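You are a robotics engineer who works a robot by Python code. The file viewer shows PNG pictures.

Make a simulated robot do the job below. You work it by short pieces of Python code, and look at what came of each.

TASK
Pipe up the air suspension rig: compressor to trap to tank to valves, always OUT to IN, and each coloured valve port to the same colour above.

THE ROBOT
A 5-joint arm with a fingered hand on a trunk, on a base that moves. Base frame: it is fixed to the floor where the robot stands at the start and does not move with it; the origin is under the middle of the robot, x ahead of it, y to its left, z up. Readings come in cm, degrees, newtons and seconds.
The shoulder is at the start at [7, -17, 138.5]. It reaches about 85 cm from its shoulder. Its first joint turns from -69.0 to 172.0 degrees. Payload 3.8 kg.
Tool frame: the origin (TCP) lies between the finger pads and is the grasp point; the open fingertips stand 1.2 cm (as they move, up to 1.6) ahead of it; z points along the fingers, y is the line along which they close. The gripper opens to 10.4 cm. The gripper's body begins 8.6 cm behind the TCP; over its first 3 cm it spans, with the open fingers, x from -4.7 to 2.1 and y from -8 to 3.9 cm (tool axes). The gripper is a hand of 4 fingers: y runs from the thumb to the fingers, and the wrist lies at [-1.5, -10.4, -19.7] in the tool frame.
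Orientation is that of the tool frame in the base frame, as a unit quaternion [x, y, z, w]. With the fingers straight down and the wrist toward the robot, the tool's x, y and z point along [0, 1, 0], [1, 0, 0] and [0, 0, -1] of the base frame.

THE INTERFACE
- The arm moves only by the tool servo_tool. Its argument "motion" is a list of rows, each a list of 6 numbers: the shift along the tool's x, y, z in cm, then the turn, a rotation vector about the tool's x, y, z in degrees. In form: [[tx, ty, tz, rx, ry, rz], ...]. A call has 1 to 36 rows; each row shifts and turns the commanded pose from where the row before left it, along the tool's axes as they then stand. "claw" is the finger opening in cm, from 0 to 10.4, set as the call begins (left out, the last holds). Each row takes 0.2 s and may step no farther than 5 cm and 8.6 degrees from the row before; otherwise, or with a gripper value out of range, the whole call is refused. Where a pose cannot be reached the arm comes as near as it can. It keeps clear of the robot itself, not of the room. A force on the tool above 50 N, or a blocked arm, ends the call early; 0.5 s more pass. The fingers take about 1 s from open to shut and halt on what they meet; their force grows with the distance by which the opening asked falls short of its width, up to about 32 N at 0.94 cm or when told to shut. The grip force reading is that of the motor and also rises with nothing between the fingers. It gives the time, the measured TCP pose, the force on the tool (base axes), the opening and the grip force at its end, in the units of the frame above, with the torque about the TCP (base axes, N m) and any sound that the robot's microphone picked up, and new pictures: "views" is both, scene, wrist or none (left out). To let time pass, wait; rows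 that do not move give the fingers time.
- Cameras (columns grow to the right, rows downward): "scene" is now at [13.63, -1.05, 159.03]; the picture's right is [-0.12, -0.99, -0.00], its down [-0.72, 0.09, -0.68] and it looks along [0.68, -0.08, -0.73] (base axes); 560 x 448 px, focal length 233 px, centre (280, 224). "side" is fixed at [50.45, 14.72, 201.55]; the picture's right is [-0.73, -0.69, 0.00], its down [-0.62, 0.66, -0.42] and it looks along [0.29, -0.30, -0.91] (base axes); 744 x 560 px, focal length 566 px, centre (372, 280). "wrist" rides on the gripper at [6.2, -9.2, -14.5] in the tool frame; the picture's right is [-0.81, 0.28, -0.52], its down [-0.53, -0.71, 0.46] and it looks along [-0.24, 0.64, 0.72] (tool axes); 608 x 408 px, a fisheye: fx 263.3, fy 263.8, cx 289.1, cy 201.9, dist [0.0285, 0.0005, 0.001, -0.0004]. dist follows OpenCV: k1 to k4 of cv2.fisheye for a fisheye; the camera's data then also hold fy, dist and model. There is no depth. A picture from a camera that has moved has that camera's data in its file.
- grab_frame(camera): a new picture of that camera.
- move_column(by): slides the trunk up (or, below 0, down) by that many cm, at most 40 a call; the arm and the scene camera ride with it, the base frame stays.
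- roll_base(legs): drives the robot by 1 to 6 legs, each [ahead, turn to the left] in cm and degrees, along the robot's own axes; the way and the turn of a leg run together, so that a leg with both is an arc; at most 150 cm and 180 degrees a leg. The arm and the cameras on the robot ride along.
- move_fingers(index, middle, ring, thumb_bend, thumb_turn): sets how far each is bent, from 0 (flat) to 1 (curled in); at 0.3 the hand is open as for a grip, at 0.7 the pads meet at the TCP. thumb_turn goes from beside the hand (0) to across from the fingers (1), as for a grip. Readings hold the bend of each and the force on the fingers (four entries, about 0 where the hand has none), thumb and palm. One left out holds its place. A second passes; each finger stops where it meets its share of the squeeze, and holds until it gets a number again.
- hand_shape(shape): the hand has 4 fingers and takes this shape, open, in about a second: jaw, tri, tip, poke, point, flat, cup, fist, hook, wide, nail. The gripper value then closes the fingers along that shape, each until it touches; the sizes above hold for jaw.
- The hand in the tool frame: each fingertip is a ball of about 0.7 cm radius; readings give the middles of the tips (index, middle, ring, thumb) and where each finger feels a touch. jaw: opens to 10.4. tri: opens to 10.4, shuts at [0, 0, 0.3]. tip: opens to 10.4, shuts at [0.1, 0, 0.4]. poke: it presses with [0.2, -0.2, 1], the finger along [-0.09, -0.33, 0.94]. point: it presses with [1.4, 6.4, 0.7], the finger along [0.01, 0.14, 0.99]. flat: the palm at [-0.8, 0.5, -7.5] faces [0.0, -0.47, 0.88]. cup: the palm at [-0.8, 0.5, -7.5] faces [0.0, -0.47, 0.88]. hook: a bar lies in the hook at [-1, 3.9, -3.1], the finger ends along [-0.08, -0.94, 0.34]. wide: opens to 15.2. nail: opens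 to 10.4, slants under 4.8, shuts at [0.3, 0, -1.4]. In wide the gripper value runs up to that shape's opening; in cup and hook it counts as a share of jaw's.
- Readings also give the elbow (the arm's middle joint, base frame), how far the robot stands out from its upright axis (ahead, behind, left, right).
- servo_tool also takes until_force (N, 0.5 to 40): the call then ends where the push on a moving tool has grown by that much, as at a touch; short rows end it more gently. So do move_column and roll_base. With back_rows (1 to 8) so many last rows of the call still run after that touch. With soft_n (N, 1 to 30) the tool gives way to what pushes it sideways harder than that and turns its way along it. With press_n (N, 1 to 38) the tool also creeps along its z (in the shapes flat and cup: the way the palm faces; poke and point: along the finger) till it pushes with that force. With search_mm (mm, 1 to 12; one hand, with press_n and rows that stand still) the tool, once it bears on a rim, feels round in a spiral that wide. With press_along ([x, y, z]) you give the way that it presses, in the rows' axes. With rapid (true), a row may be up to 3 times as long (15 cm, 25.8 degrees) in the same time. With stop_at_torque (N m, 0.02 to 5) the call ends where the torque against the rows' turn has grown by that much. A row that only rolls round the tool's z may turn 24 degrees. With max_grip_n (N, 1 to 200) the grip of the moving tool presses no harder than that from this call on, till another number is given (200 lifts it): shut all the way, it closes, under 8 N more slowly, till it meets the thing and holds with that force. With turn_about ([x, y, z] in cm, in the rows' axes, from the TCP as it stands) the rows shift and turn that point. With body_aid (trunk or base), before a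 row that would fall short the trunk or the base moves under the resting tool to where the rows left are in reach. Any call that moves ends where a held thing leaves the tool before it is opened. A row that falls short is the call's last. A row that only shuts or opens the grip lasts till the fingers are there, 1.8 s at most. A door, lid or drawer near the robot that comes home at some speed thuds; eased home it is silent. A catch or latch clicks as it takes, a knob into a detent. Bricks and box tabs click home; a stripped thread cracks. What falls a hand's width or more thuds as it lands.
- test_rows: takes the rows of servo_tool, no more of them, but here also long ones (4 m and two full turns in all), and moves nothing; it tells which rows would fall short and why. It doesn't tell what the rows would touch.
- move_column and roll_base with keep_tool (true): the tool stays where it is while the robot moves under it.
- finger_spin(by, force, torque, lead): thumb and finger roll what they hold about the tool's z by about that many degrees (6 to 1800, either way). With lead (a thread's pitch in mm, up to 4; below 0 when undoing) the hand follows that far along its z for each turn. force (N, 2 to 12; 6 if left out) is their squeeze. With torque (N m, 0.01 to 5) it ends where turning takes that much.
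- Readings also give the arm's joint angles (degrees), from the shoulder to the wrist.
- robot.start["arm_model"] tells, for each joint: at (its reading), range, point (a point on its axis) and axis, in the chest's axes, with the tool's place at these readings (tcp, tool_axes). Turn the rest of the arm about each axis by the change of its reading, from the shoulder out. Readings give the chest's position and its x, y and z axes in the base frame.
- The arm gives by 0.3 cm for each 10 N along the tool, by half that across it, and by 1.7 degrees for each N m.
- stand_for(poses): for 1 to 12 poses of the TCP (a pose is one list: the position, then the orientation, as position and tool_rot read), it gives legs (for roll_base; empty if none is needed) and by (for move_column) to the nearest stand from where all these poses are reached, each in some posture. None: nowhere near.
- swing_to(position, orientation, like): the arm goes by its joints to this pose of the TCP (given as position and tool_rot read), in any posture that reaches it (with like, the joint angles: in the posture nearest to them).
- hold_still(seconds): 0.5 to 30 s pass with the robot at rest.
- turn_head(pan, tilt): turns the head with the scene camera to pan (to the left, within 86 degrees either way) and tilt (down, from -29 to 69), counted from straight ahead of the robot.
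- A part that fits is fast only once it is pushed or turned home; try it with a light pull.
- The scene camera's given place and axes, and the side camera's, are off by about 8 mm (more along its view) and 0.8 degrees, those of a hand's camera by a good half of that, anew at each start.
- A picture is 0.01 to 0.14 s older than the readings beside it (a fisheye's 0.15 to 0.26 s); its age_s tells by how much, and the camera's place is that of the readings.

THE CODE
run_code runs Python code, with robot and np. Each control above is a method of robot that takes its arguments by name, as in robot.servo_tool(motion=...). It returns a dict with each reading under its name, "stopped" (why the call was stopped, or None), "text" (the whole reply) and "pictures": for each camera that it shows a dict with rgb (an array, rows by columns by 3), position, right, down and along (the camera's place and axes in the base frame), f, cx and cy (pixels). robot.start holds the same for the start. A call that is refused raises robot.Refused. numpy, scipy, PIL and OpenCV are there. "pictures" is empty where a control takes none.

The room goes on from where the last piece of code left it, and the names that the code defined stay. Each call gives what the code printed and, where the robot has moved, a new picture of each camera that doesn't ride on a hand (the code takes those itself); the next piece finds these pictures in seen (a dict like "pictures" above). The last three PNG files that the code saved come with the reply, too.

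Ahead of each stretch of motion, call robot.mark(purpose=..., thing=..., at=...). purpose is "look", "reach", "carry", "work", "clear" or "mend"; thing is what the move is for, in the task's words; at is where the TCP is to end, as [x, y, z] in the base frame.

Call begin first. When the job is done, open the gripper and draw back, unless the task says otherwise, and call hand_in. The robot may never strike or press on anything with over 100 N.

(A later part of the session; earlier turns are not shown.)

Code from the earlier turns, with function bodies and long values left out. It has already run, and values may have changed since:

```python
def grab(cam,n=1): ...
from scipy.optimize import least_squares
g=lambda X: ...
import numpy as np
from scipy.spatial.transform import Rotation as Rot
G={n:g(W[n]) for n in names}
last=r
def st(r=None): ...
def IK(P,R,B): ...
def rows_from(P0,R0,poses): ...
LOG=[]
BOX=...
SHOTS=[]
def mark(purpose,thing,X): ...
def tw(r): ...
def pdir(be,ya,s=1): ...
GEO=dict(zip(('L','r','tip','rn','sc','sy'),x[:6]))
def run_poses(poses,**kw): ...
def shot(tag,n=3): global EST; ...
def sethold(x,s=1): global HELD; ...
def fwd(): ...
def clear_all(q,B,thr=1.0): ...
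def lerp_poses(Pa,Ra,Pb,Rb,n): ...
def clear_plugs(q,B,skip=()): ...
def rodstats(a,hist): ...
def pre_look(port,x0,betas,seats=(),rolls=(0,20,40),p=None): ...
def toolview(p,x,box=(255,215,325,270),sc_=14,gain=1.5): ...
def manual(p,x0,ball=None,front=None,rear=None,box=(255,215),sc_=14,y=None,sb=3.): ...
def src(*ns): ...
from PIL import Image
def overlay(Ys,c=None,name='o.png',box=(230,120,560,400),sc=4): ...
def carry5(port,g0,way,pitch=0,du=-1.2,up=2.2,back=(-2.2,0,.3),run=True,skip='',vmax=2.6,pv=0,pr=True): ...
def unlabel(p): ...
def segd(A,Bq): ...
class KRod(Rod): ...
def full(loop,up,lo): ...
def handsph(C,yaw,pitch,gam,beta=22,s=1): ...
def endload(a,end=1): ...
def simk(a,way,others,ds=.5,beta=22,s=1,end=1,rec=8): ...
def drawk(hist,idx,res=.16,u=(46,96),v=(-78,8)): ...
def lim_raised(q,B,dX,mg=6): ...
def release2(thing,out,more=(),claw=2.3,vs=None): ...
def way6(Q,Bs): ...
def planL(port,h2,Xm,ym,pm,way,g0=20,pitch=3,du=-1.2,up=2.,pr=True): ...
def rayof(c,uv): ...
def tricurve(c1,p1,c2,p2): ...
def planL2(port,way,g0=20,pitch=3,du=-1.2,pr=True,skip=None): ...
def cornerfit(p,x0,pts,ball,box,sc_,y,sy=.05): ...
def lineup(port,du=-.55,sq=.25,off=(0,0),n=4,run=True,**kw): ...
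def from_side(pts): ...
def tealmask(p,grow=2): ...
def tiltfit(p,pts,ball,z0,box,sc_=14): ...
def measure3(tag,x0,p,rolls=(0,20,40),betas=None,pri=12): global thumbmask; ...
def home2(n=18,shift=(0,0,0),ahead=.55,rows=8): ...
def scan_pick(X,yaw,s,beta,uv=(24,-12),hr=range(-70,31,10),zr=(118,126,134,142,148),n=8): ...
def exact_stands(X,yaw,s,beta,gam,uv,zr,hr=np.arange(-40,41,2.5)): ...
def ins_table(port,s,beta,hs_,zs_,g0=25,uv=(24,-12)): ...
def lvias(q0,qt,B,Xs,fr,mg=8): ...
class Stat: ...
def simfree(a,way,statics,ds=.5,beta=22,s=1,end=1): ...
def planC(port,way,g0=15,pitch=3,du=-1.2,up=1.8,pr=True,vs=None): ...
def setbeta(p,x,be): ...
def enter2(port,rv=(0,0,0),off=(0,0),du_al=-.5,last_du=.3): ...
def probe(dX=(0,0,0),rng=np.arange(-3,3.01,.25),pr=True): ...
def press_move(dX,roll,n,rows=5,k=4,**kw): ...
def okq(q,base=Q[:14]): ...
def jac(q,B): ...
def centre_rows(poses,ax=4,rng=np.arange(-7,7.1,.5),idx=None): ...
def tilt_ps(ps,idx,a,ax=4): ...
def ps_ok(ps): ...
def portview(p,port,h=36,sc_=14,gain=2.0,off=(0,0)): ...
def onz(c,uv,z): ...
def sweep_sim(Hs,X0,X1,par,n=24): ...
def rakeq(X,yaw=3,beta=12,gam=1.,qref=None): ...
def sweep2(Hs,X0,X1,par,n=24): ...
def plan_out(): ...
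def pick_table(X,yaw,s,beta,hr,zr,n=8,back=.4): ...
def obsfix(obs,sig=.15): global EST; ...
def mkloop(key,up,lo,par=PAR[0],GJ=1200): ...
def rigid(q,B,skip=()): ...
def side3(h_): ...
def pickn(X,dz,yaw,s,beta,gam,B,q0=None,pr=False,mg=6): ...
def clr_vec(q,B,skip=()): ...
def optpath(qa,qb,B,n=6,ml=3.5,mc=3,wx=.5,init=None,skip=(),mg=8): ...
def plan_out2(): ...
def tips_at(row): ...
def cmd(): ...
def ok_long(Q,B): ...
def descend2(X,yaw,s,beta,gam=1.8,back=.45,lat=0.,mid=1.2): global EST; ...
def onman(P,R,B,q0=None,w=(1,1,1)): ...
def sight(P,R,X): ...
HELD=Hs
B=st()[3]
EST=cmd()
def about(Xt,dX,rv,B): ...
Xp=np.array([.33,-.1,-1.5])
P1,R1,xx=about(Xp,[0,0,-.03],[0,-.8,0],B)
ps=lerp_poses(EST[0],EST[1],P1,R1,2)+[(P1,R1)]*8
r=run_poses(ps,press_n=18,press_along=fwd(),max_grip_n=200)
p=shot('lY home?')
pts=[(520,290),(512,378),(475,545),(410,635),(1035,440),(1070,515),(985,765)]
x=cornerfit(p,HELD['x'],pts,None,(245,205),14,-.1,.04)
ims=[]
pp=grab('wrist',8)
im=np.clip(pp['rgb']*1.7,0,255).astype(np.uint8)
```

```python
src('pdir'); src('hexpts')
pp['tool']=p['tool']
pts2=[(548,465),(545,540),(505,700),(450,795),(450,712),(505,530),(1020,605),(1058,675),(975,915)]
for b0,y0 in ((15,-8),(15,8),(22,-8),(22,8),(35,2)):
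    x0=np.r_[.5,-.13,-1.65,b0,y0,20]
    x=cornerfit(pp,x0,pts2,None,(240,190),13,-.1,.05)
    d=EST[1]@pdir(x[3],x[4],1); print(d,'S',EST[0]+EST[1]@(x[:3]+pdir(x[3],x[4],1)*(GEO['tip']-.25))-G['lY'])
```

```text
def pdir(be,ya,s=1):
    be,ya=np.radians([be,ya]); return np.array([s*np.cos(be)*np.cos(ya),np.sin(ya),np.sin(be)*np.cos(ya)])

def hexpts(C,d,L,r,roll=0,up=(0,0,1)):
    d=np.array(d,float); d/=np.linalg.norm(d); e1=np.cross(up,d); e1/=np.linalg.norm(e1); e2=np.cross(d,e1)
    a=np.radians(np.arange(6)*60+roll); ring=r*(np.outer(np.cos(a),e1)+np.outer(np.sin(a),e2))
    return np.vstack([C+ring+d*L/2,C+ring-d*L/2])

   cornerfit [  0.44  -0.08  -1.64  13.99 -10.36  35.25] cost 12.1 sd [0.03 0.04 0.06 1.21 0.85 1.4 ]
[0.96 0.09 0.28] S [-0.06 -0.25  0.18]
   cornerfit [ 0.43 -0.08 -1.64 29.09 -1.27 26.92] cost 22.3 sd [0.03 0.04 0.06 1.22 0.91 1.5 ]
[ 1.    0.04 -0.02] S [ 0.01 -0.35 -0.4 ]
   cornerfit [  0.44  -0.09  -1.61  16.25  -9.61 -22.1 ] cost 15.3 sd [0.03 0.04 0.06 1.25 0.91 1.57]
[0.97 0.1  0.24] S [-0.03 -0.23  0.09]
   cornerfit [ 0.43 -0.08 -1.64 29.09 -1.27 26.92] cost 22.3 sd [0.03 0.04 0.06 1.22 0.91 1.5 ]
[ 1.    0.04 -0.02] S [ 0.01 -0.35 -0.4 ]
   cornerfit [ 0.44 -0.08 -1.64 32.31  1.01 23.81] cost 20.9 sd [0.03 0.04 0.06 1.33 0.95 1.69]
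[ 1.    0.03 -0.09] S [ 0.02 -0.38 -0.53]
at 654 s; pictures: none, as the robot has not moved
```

```python
x=cornerfit(pp,np.r_[.5,-.13,-1.65,15,-8,20],pts2,None,(240,190),13,-.1,.05)
Image.fromarray(toolview(pp,x,box=(240,190,330,270),sc_=13,gain=1.7)).save('a.png')
c_=cmd(); print(c_[0],st()[0],EST[0])
# earlier hard pushes: drift of the measured pose
prev=None
for r_ in LOG:
    if 'mean force' in r_ and g(r_['mean force'])[0]<-9 and prev is not None:
        print(round(r_['time_s']),g(r_['position']).round(1),'d',(g(r_['position'])-g(prev['position'])).round(2),'F',g(r_['mean force']).round(1),'F0',g(prev.get('mean force',prev['force'])).round(1),r_.get('heard'),np.round(r_['joint angles']))
    prev=r_
```

```text
cornerfit [  0.44  -0.08  -1.64  13.99 -10.36  35.25] cost 12.1 sd [0.03 0.04 0.06 1.21 0.85 1.4 ]
   cmd-EST [0.74 0.2  0.22] [-0.51  0.12  0.25]
[ 91.57 -59.44  85.88] [ 90.91 -59.66  85.65] [ 90.83 -59.63  85.67]
81 [90.4  1.9 86.6] d [ 0.39 -0.04  0.08] F [-10.1   0.2   0.4] F0 [-3.4 -0.6  0.8] None [ 30.  17.   0.  41.   0. -66. 133.]
83 [90.7  1.8 86.6] d [ 0.37 -0.08  0.02] F [-15.1   0.3   2.1] F0 [-10.1   0.2   0.4] snap [ 32.  17.   0.  37.   0. -64. 133.]
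126 [91.1 -5.5 87.1] d [-0.   -0.11  0.24] F [-9.3 -1.5 -2.5] F0 [-8.   1.3 -4.5] None [ 32.  -1.   0.  80.   0. -84. -94.]
162 [ 90.6 -24.   86.7] d [ 0.79  0.08 -0.02] F [-9.8 -1.3 -1.6] F0 [-2.  -1.8 -1.3] None [  6.  38.   0.  72.   0. -93. 129.]
164 [ 90.8 -24.   86.7] d [ 0.14 -0.02  0.01] F [-14.5   0.5  -3.6] F0 [-9.8 -1.3 -1.6] snap [  6.  38.   0.  71.   0. -92. 128.]
191 [90.8 -9.3 86.4] d [ 0.69  0.02 -0.06] F [-12.1   0.1  -0.1] F0 [-2.2 -1.3 -2. ] snap [ 20.  24.   0.  69.   0. -88. 128.]
242 [ 91.5 -16.7  86.7] d [ 0.69 -0.03 -0.04] F [-11.7  -2.9  -0.7] F0 [-4.4 -2.  -1.2] snap [  30.   -8.    0.   84.    0.  -76. -103.]
269 [ 91.3 -37.3  86.8] d [ 0.77  0.   -0.1 ] F [-12.8   1.   -1.4] F0 [-2.7  0.1 -1.4] None [  52.  -15.    0.   47.    0.  -74. -120.]
270 [ 91.5 -37.1  86.8] d [ 0.14  0.19 -0.08] F [-17.2  -2.1  -1.2] F0 [-12.8   1.   -1.4] None [  52.  -15.    0.   46.    0.  -74. -120.]
271 [ 91.4 -37.1  86.8] d [-0.03 -0.01  0.03] F [-9.7 -1.8 -3.3] F0 [-17.2  -2.1  -1.2] None [  51.  -15.    0.   48.    0.  -75. -120.]
319 [ 91.1 -41.3  86.6] d [0.7  0.11 0.01] F [-12.6   0.4  -1.7] F0 [-3.1 -1.2 -3.6] snap [ 28.  23.   0.  50.   0. -61. 103.]
350 [ 91.3 -42.4  99.3] d [0.69 0.09 0.1 ] F [-11.1  -0.1   1. ] F0 [-3.  -0.3  0.7] snap [  47.   -7.    0.   47.    0.  -66. -128.]
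379 [ 91.7 -57.4  99.5] d [0.54 0.02 0.03] F [-12.    1.2  -1.2] F0 [-5.4  1.4 -1.8] snap [  51.    4.    0.   42.    0.  -58. -140.]
417 [ 90.7 -45.6  86. ] d [ 0.22 -0.07 -0.13] F [-15.4   0.2   0.9] F0 [-6.6 -0.5 -0.2] None [ 42.  17.   0.  37.   0. -63.  96.]
418 [ 90.6 -45.5  86.1] d [-0.11  0.06  0.11] F [-9.  -1.8 -2. ] F0 [-15.4   0.2   0.9] None [ 41.  17.   0.  40.   0. -65.  96.]
420 [ 91.2 -45.6  86.2] d [ 0.56 -0.02  0.09] F [-15.2   0.3  -1.1] F0 [-9.  -1.8 -2. ] snap [ 44.  17.   0.  35.   0. -62.  96.]
456 [ 91.7 -35.   99.5] d [0.55 0.1  0.14] F [-10.6   1.4  -3.8] F0 [-6.5  1.1 -3.1] snap [  45.    5.    0.   88.    0. -104. -119.]
515 [ 90.9 -50.7  86.3] d [ 0.34 -0.05  0.08] F [-12.   -0.5   1. ] F0 [-4.9  0.   1. ] None [ 28.  31.   0.  62.   0. -73. 102.]
517 [ 91.2 -50.7  86.3] d [ 0.36 -0.01 -0.01] F [-13.5   1.9  -0.3] F0 [-12.   -0.5   1. ] snap [ 29.  30.   0.  61.   0. -73. 101.]
546 [ 91.5 -55.4  86.6] d [ 0.91 -0.22  0.07] F [-11.5   1.1  -2.2] F0 [-2.3 -0.1 -3.6] snap [ 34.  28.   0.  53.   0. -63.  93.]
582 [ 91.5 -49.8  98.6] d [ 0.67 -0.26 -0.17] F [-10.7   1.5  -2.4] F0 [-5.  -0.7 -1. ] snap [ 23.  44.   0.  83.   0. -94.  99.]
618 [ 92.1 -72.4  99.8] d [0.54 0.02 0.02] F [-13.7   1.6   0.7] F0 [-7.8  1.4  0.5] snap [  53.   28.    0.   55.    0.  -62. -154.]
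654 [ 90.9 -59.7  85.6] d [ 0.44 -0.26 -0.2 ] F [-16.2   0.1  -1.7] F0 [-5.  -0.1 -2. ] None [ 60.  14.   0.  36.   0. -69.  80.]
at 654 s; pictures: scene, side, a.png
```

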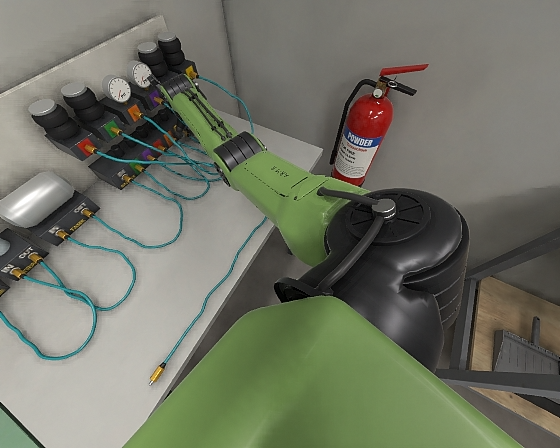

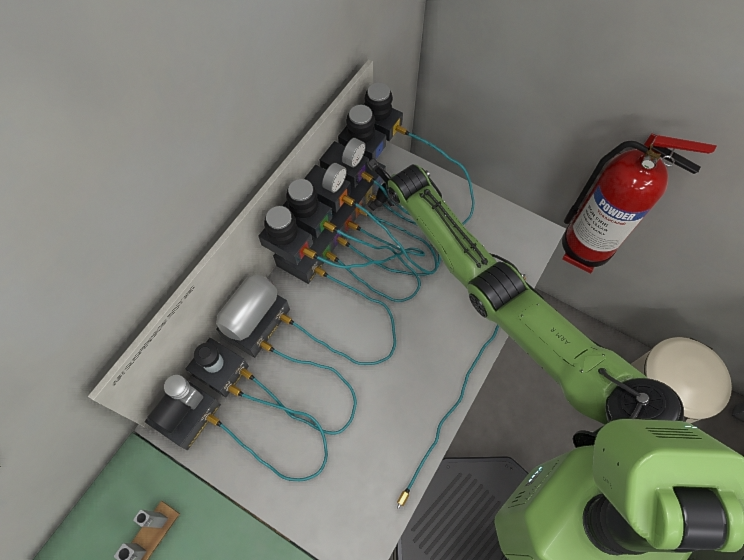

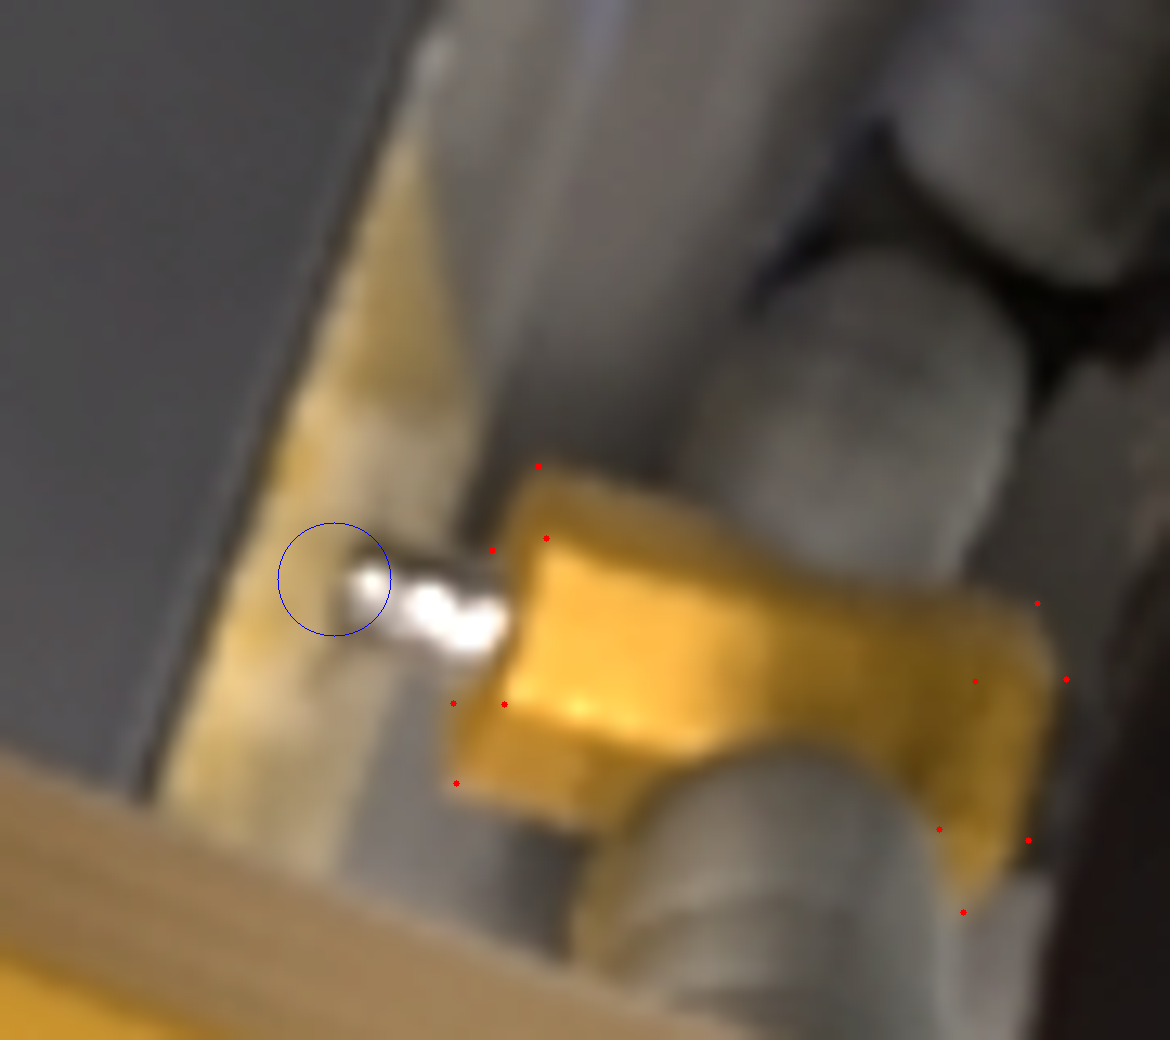

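```python
mark('mend','yellow hose plug, cocked in the yellow valve port',[90.8,-59.35,86.25])
EST=cmd(); B=st()[3]
P1,R1,xx=about(Xp,[-.72,.03,.08],[0,0,0],B); print(xx)
ps=lerp_poses(EST[0],EST[1],P1,R1,3)+[(P1,R1)]*2
print(robot.test_rows(motion=rows_from(EST[0],EST[1],ps))['text'][:60])
r=run_poses(ps); tw(r); print(g(r['mean force']),g(r['wrist_torque']))
p=shot('lY eased',6)
Image.fromarray(np.clip(p['rgb']*1.7,0,255).astype(np.uint8)).crop((240,190,330,270)).resize((90*13,80*13),Image.LANCZOS).save('b.png')
```

```text
cmd-EST [0.74 0.2  0.22] [-0.51  0.12  0.25]
[ 0.39 -0.02  0.02]
every row is in reach
fingertips at the last pose, as now be
t=655.4 stop=None P=[ 90.85 -59.59  85.8 ] q=[ 58.3  14.3  38.6 -70.8  80.4] B=[ 23.92 -12.25 -12.15 119.18] F=[-5.5 -3.  -1.7] w=0.65 gf=32.2 {'mean force': [-5.87, -4.33, -2.18], 'touch': [[0.44, 0.63, -1.43], None, None, [0.22, -0.72, -1.67]], "joints allow a turn about the tool's z of": [0.0, 0.0]}
   err [ 0.   -0.19 -0.17] [-0.2   0.18 -0.18]
   touch w [array([ 90.61, -60.72,  86.94]), None, None, array([ 90.29, -59.51,  87.54])] balls [array([ 90.51, -60.99,  86.92]), array([ 90.14, -59.13,  87.65])] ff [30.7, 0.0, 0.1, 0.0, 28.0, 0.0]
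[-6.63 -3.04 -2.18] [ 0.14 -0.1   0.01]
at 655 s; pictures: scene, side, b.png
```

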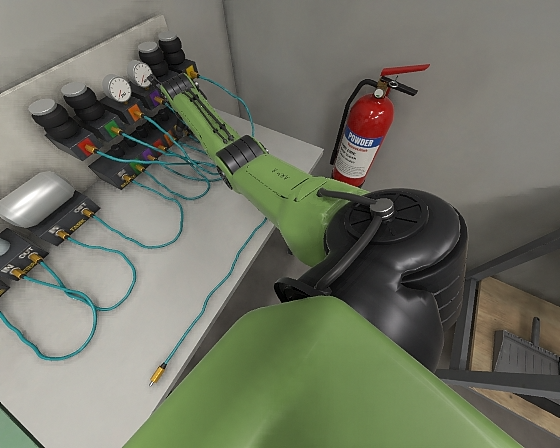

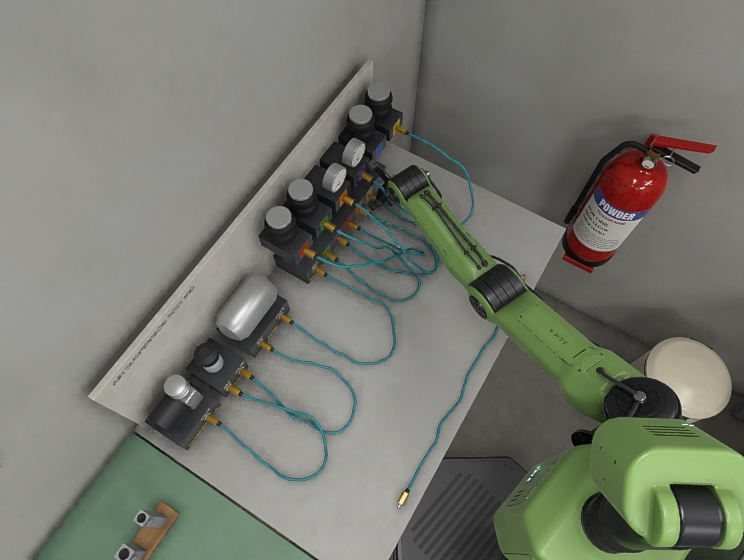

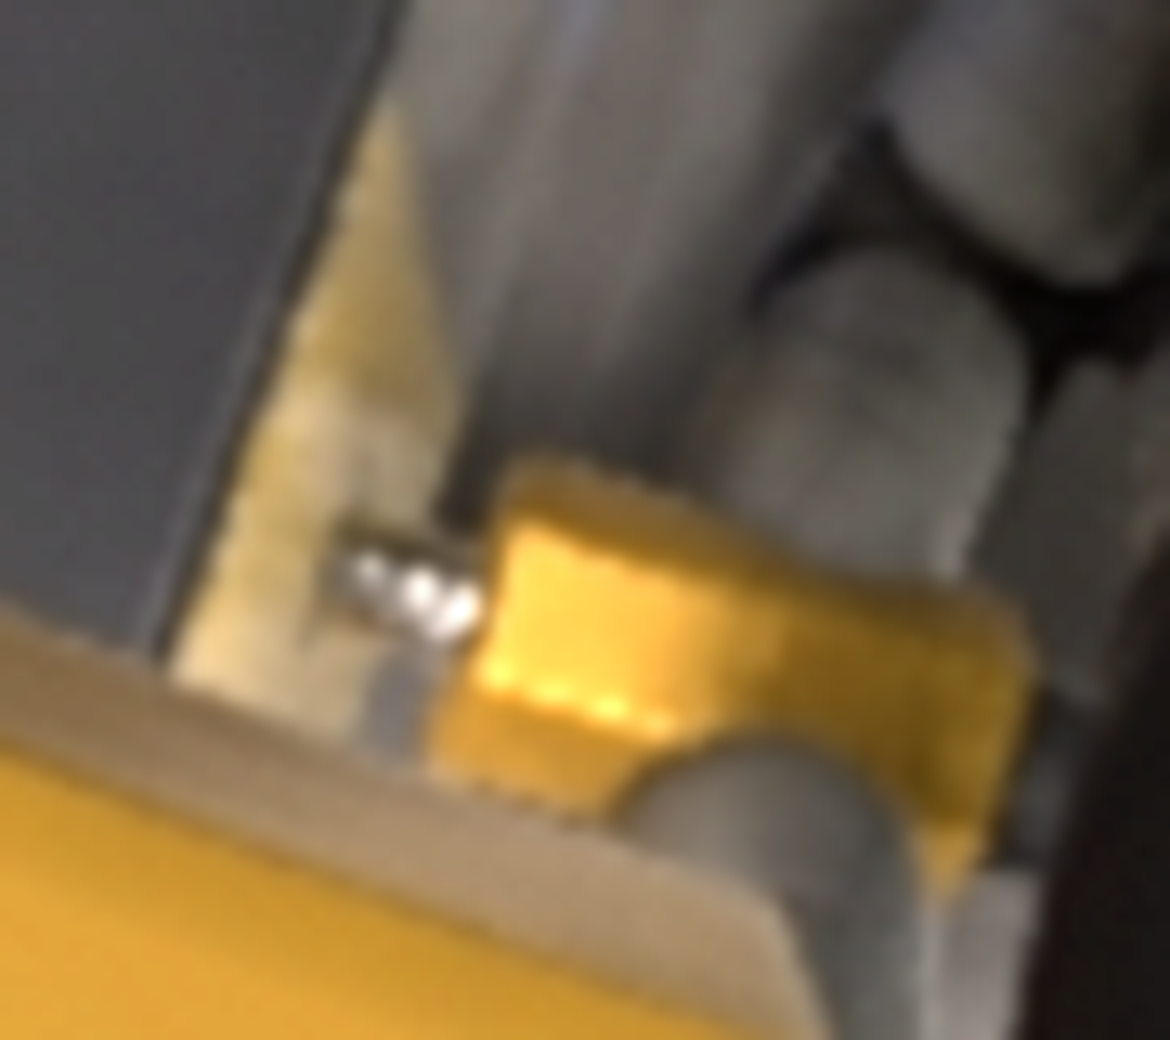

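```python
pts3=[(520,455),(512,525),(478,682),(428,772),(1000,590),(1035,665),(950,900)]
for b0,y0 in ((15,-8),(22,-4),(30,2)):
    x=cornerfit(p,np.r_[.5,-.13,-1.65,b0,y0,20],pts3,None,(240,190),13,-.1,.04)
    d=EST[1]@pdir(x[3],x[4],1); print(d,'S',EST[0]+EST[1]@(x[:3]+pdir(x[3],x[4],1)*(GEO['tip']-.25))-G['lY'])
x=cornerfit(p,np.r_[.5,-.13,-1.65,15,-8,20],pts3,None,(240,190),13,-.1,.04)
Image.fromarray(toolview(p,x,box=(240,190,330,270),sc_=13,gain=1.7)).save('a.png')
pts=[(462,262),(437,340),(398,510),(356,580),(982,445),(1005,525),(925,748)]
xx=cornerfit(SHOTS[-3],np.r_[.6,-.13,-1.5,15,-8,20],pts,None,(245,205),14,-.1,.04); print(SHOTS[-3]['tag'],SHOTS[-3]['tool'][1]@pdir(xx[3],xx[4],1))
```

```text
cornerfit [  0.56  -0.09  -1.6   14.58 -10.23  37.98] cost 3.4 sd [0.03 0.04 0.06 1.52 1.   2.1 ]
[0.96 0.1  0.26] S [ 0.03 -0.03  0.38]
   cornerfit [  0.56  -0.09  -1.6   14.58 -10.23  37.98] cost 3.4 sd [0.03 0.04 0.06 1.52 1.   2.1 ]
[0.96 0.1  0.26] S [ 0.03 -0.03  0.38]
   cornerfit [  0.56  -0.09  -1.6   14.58 -10.23  37.98] cost 3.4 sd [0.03 0.04 0.06 1.52 1.   2.1 ]
[0.96 0.1  0.26] S [ 0.03 -0.03  0.38]
   cornerfit [  0.56  -0.09  -1.6   14.58 -10.23  37.98] cost 3.4 sd [0.03 0.04 0.06 1.52 1.   2.1 ]
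   cornerfit [ 0.66 -0.06 -1.52 21.65 -2.87 28.26] cost 13.5 sd [0.03 0.04 0.06 1.63 1.25 1.9 ]
lY pressed [0.99 0.02 0.1 ]
at 655 s; pictures: a.png
```

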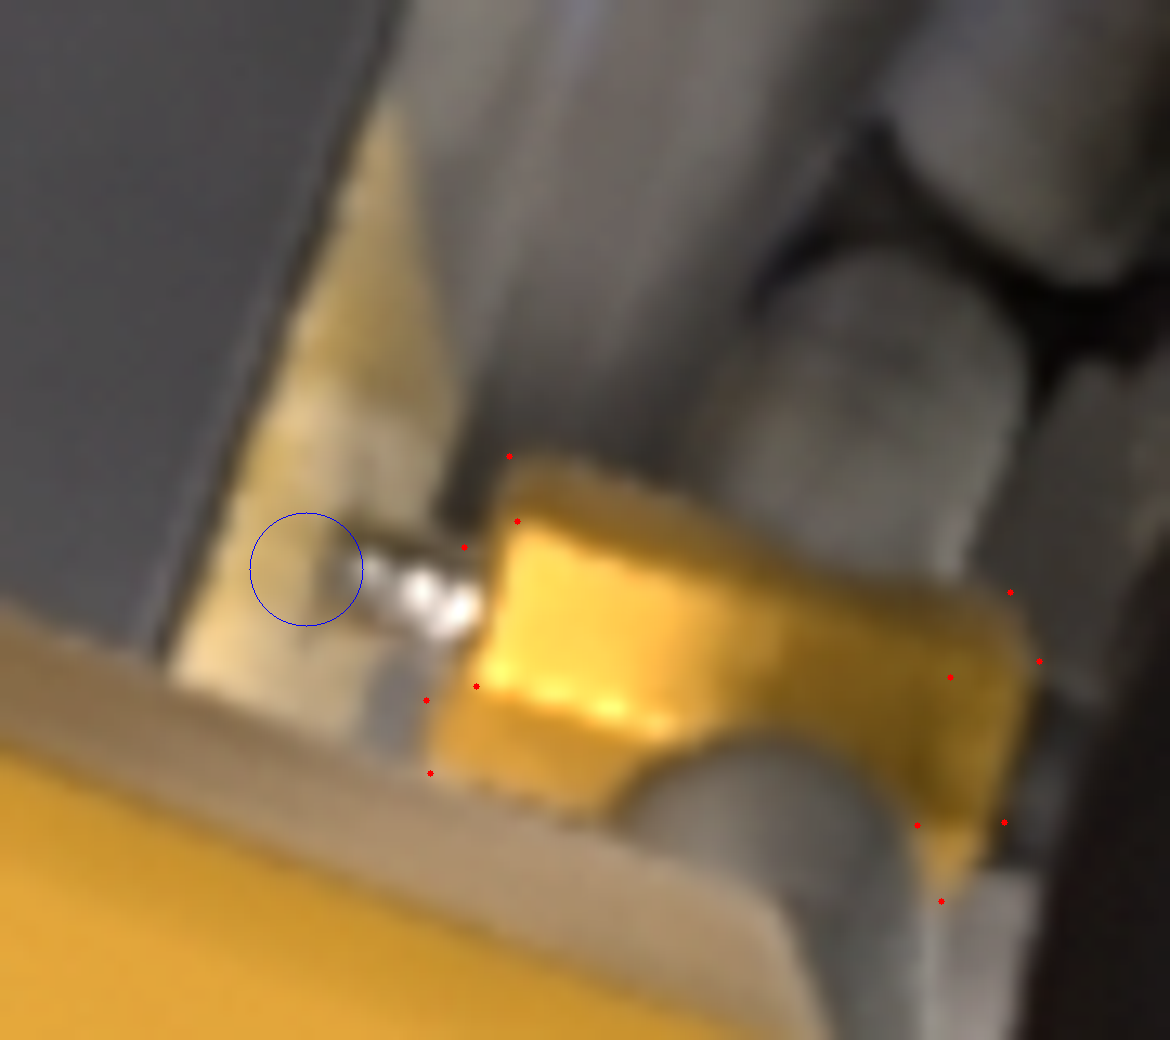

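```python
sethold(x,1)
EST=cmd(); B=st()[3]
P1,R1,xx=about(Xp,[0,.1,.3],[0,0,0],B); print(xx)
ps=[(EST[0],EST[1])]*0+lerp_poses(EST[0],EST[1],P1,R1,5)+[(P1,R1)]*3
print(robot.test_rows(motion=rows_from(EST[0],EST[1],ps))['text'][:60])
r=run_poses(ps,press_n=5,press_along=fwd(),max_grip_n=14); tw(r); print(g(r['mean force']),g(r['wrist_torque']))
p=shot('lY lifted',6)
Image.fromarray(np.clip(p['rgb']*1.7,0,255).astype(np.uint8)).crop((240,190,330,270)).resize((90*13,80*13),Image.LANCZOS).save('b.png')
```

```text
cmd-EST [0.08 0.03 0.16] [ 0.1  -0.14  0.12]
[-0.13  0.01 -0.01]
every row is in reach
fingertips at the last pose, as now be
t=657.3 stop=None P=[ 90.76 -59.4   86.18] q=[ 58.3  14.1  39.3 -71.3  80.4] B=[ 23.89 -12.23 -12.18 119.18] F=[-5.2 -2.5 -2. ] w=0.74 gf=14.0 {'mean force': [-4.37, -2.89, -1.72], 'touch': [[0.4, 0.63, -1.42], None, None, [0.09, -0.74, -1.59]], "joints allow a turn about the tool's z of": [0.0, 0.0]}
   err [-0.1  -0.1  -0.14] [ 0.04  0.01 -0.16]
   touch w [array([ 90.48, -60.53,  87.29]), None, None, array([ 90.11, -59.26,  87.81])] balls [array([ 90.38, -60.84,  87.03]), array([ 90.08, -58.87,  88.06])] ff [13.8, 0.0, 0.1, 0.0, 11.8, 0.0]
[-4.87 -1.93 -1.72] [ 0.06 -0.11  0.  ]
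at 657 s; pictures: scene, side, b.png
```

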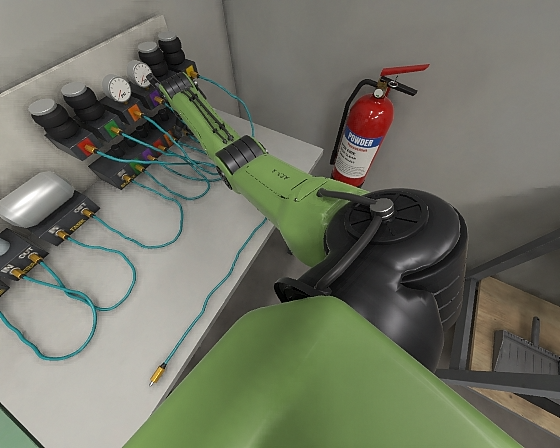

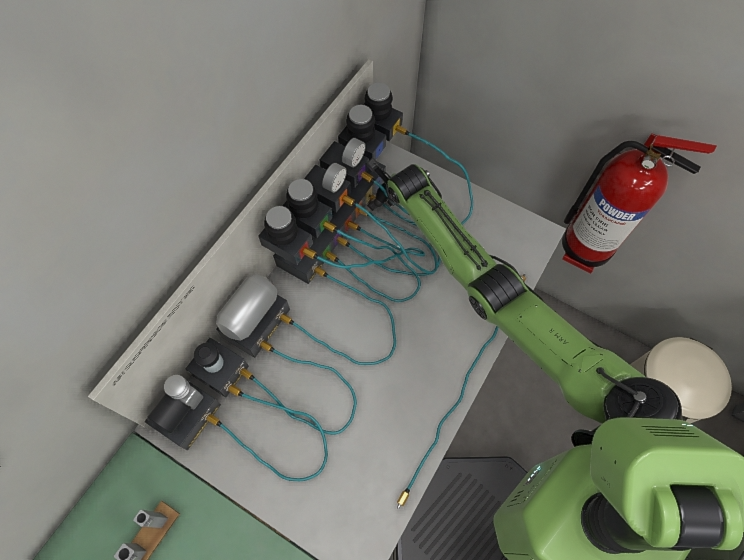

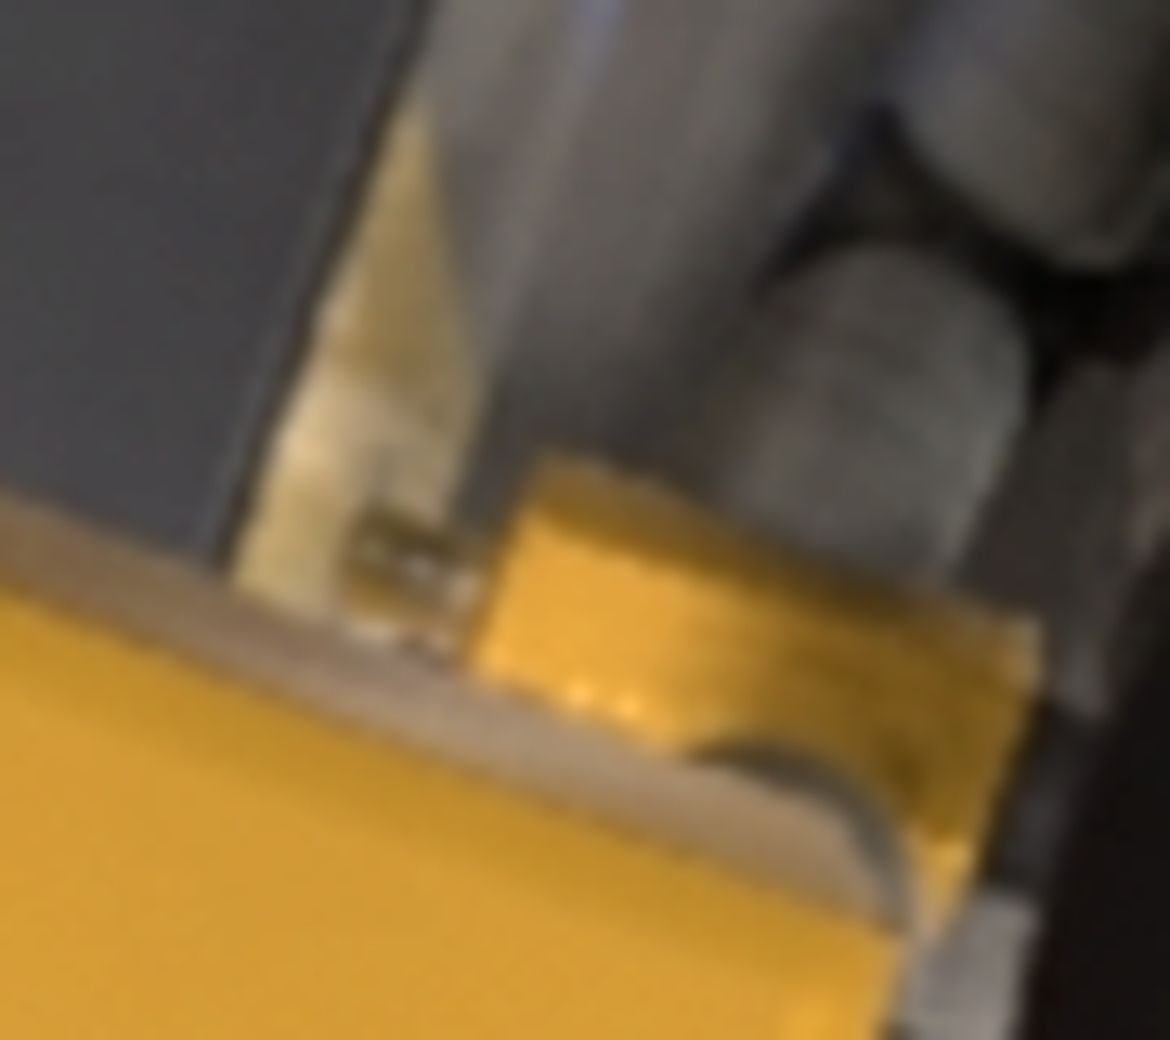

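```python
pts3=[(553,450),(528,515),(468,678),(1045,622),(1035,690),(978,850)]
for b0,y0 in ((15,-8),(22,-4),(30,2),(35,6)):
    x=cornerfit(p,np.r_[.5,-.13,-1.65,b0,y0,20],pts3,None,(240,190),13,-.1,.04)
    d=EST[1]@pdir(x[3],x[4],1); print(d,'S',EST[0]+EST[1]@(x[:3]+pdir(x[3],x[4],1)*(GEO['tip']-.25))-G['lY'])
x=cornerfit(p,np.r_[.5,-.13,-1.65,25,0,20],pts3,None,(240,190),13,-.1,.04)
Image.fromarray(toolview(p,x,box=(240,190,330,270),sc_=13,gain=1.9)).save('a.png')
```

```text
cornerfit [ 0.47 -0.07 -1.6  22.27  0.35 30.87] cost 3.6 sd [0.03 0.04 0.06 1.58 1.21 1.85]
[ 1.   -0.02  0.08] S [-0.05 -0.21  0.25]
   cornerfit [ 0.51 -0.09 -1.66 23.72  1.67 29.03] cost 3.2 sd [0.03 0.04 0.06 1.47 1.25 2.2 ]
[ 1.   -0.04  0.05] S [-0.04 -0.24  0.27]
   cornerfit [ 0.51 -0.09 -1.66 23.72  1.67 29.03] cost 3.2 sd [0.03 0.04 0.06 1.47 1.25 2.2 ]
[ 1.   -0.04  0.05] S [-0.04 -0.24  0.27]
   cornerfit [ 0.51 -0.09 -1.66 23.72  1.67 29.03] cost 3.2 sd [0.03 0.04 0.06 1.47 1.25 2.2 ]
[ 1.   -0.04  0.05] S [-0.04 -0.24  0.27]
   cornerfit [ 0.51 -0.09 -1.66 23.72  1.67 29.03] cost 3.2 sd [0.03 0.04 0.06 1.47 1.25 2.2 ]
at 657 s; pictures: a.png
```

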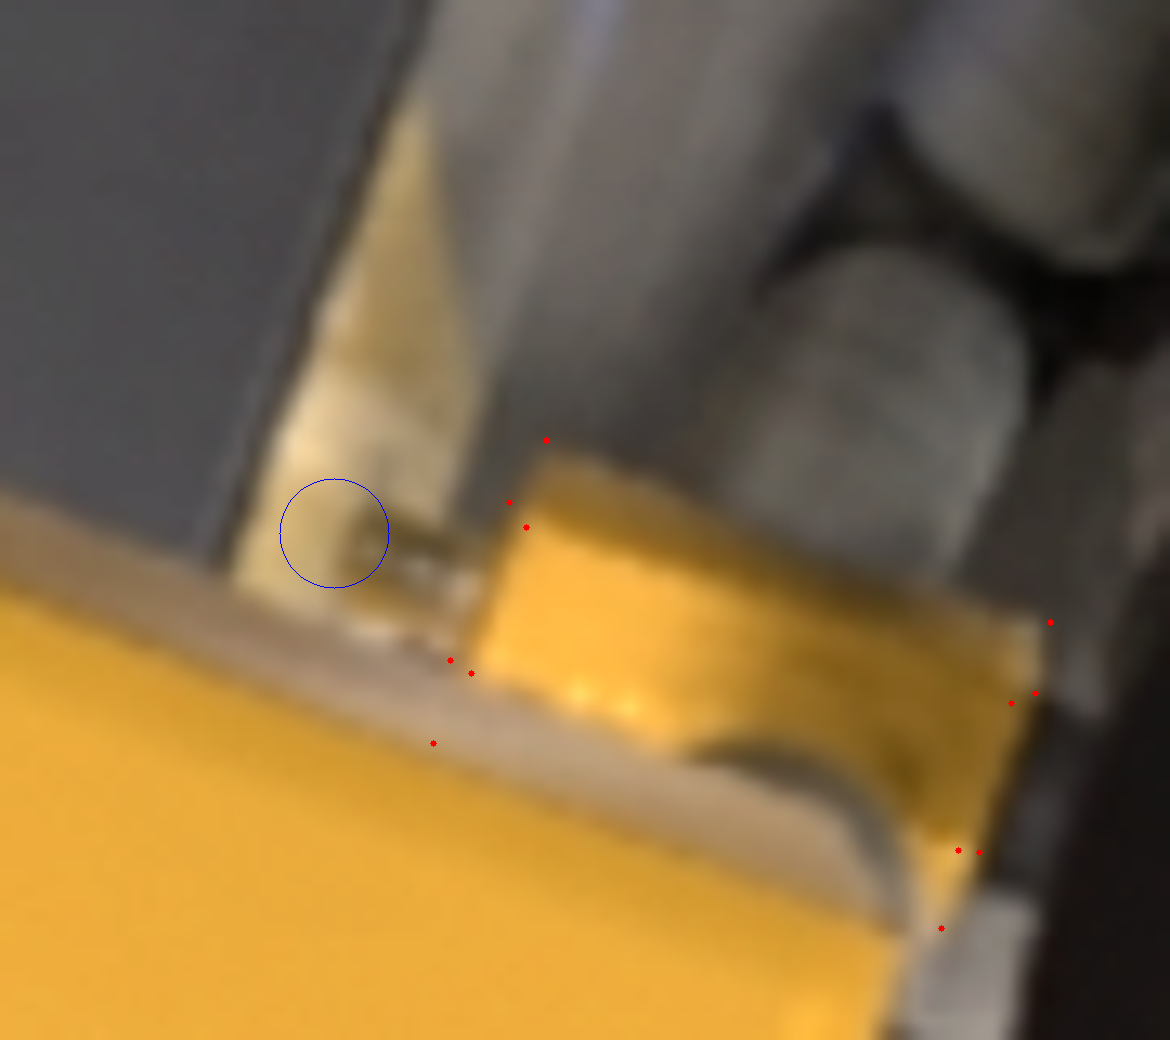

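```python
sethold(x,1)
mark('work','yellow hose plug into the yellow valve port',[91.4,-59.4,86.3])
EST=cmd(); B=st()[3]; u0=st()[0].copy()
P1,R1,xx=about(Xp,[0,0,.18],[0,0,0],B); print(xx)
ps=lerp_poses(EST[0],EST[1],P1,R1,3)+[(P1,R1)]*4
print(robot.test_rows(motion=rows_from(EST[0],EST[1],ps))['text'][:60])
r=run_poses(ps,press_n=12,press_along=fwd(),max_grip_n=200); tw(r); print(g(r['mean force']),g(r['wrist_torque']),st()[0]-u0)
p=shot('lY 12N',6)
Image.fromarray(np.clip(p['rgb']*1.7,0,255).astype(np.uint8)).crop((240,190,330,270)).resize((90*13,80*13),Image.LANCZOS).save('b.png')
```

```text
cmd-EST [0.17 0.12 0.13] [ 0.01 -0.05  0.15]
[ 0.04 -0.    0.  ]
every row is in reach
fingertips at the last pose, as now be
t=659.0 stop=None P=[ 91.01 -59.4   86.13] q=[ 59.8  14.1  36.1 -69.8  80.2] B=[ 23.85 -12.09 -12.2  119.27] F=[-11.   -2.6  -5.4] w=0.64 gf=32.0 {'mean force': [-9.5, -4.53, -4.26], 'touch': [[0.41, 0.56, -1.34], None, None, [0.09, -0.61, -1.53]], "joints allow a turn about the tool's z of": [0.0, 0.0]}
   err [ 0.14 -0.16 -0.33] [ 0.27  0.14 -0.31]
   touch w [array([ 90.78, -60.44,  87.2 ]), None, None, array([ 90.39, -59.37,  87.66])] balls [array([ 90.7 , -60.87,  87.04]), array([ 90.33, -59.03,  88.01])] ff [31.1, 0.0, 0.0, 0.1, 27.4, 0.0]
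[-10.23  -2.49  -4.26] [ 0.11 -0.24 -0.03] [ 0.25 -0.   -0.05]
at 659 s; pictures: scene, side, b.png
```

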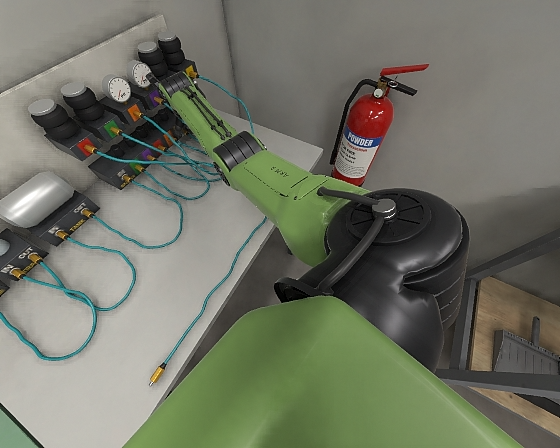

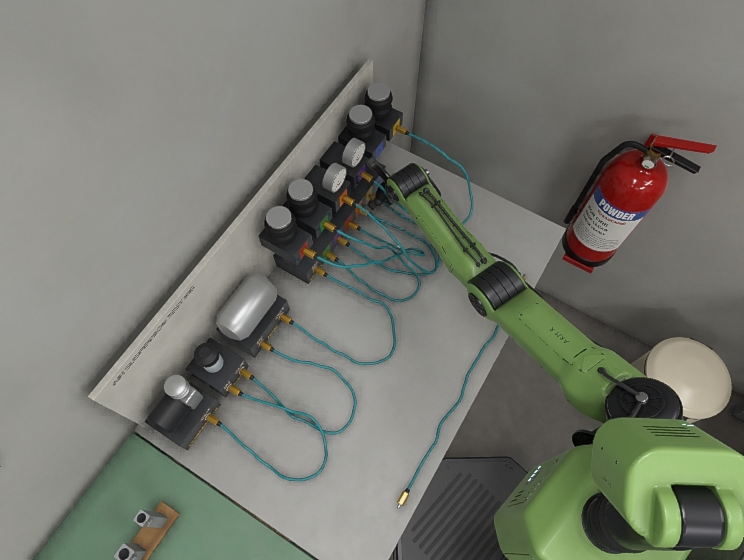

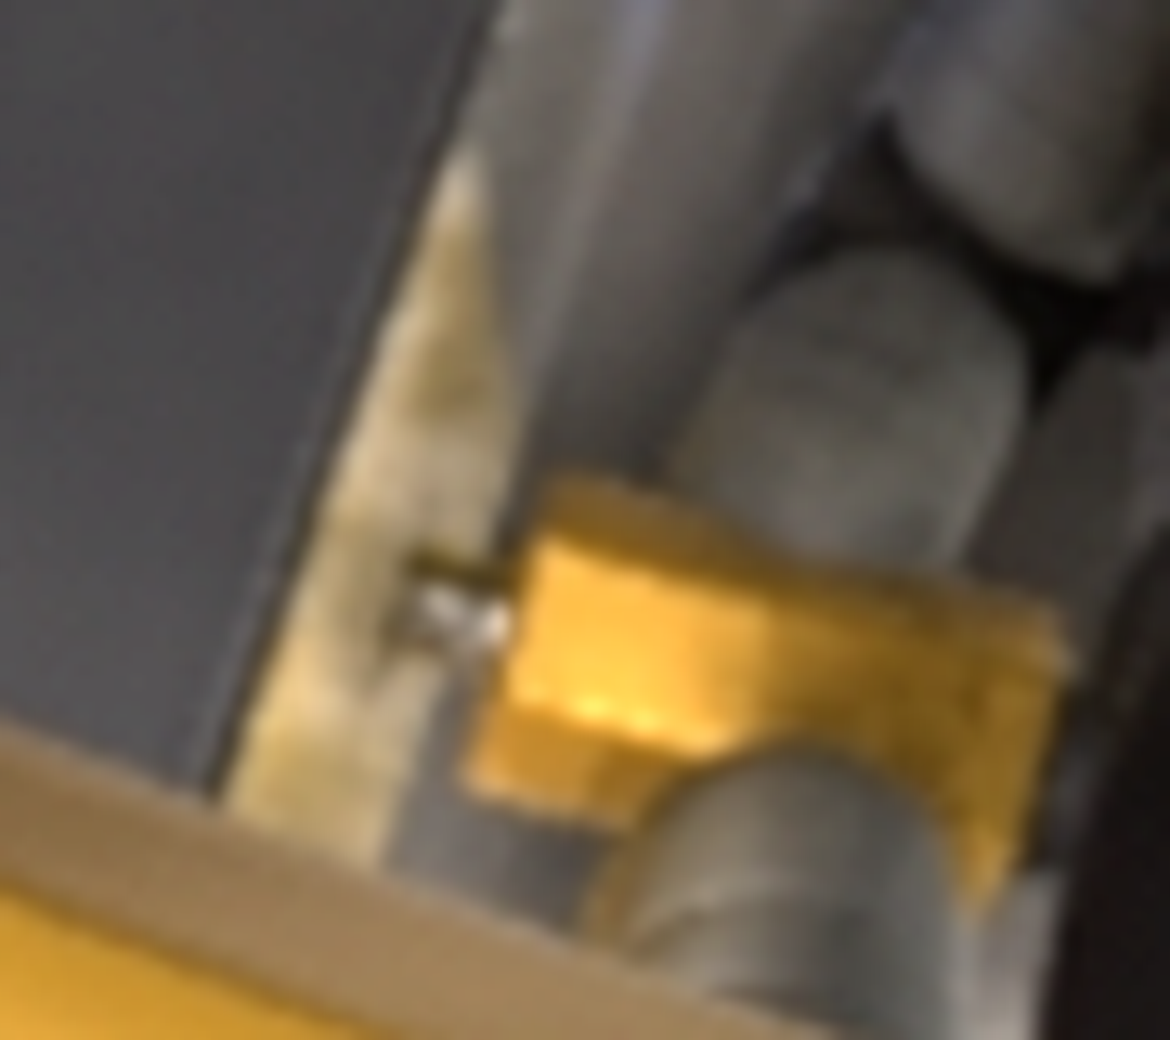

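```python
pts3=[(562,470),(538,535),(500,700),(463,790),(1060,605),(1068,672),(985,925)]
for b0,y0 in ((15,-8),(22,-4),(30,2),(35,6)):
    x=cornerfit(p,np.r_[.5,-.13,-1.65,b0,y0,20],pts3,None,(240,190),13,-.1,.04)
    d=EST[1]@pdir(x[3],x[4],1); print(d,'S',EST[0]+EST[1]@(x[:3]+pdir(x[3],x[4],1)*(GEO['tip']-.25))-G['lY'])
x=cornerfit(p,np.r_[.5,-.13,-1.65,22,-4,20],pts3,None,(240,190),13,-.1,.04)
Image.fromarray(toolview(p,x,box=(240,190,330,270),sc_=13,gain=1.9)).save('a.png')
Image.fromarray(np.clip(p['rgb']*1.3,0,255).astype(np.uint8)).resize((1216,816)).save('c.png')
print(clear_all(st()[2],st()[3],.9),clear_plugs(st()[2],st()[3]))
```

```text
cornerfit [ 0.37 -0.09 -1.68 20.88 -6.23 35.91] cost 2.6 sd [0.03 0.04 0.06 1.81 1.2  2.28]
[0.99 0.07 0.14] S [ 0.09 -0.11  0.38]
   cornerfit [ 0.37 -0.09 -1.68 20.88 -6.23 35.91] cost 2.6 sd [0.03 0.04 0.06 1.81 1.2  2.28]
[0.99 0.07 0.14] S [ 0.09 -0.11  0.38]
   cornerfit [ 0.37 -0.08 -1.69 24.06 -3.87 32.48] cost 4.4 sd [0.03 0.04 0.06 1.68 1.27 1.97]
[1.   0.05 0.08] S [ 0.1  -0.16  0.26]
   cornerfit [ 0.37 -0.08 -1.69 24.06 -3.87 32.48] cost 4.4 sd [0.03 0.04 0.06 1.68 1.27 1.97]
[1.   0.05 0.08] S [ 0.1  -0.16  0.26]
   cornerfit [ 0.37 -0.09 -1.68 20.88 -6.23 35.91] cost 2.6 sd [0.03 0.04 0.06 1.81 1.2  2.28]
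[(2, 0, 0.63), (17, 13, 0.65)] (-0.13, 'uP', [-1.5, -6.5, -15.0])
at 659 s; pictures: a.png, c.png
```

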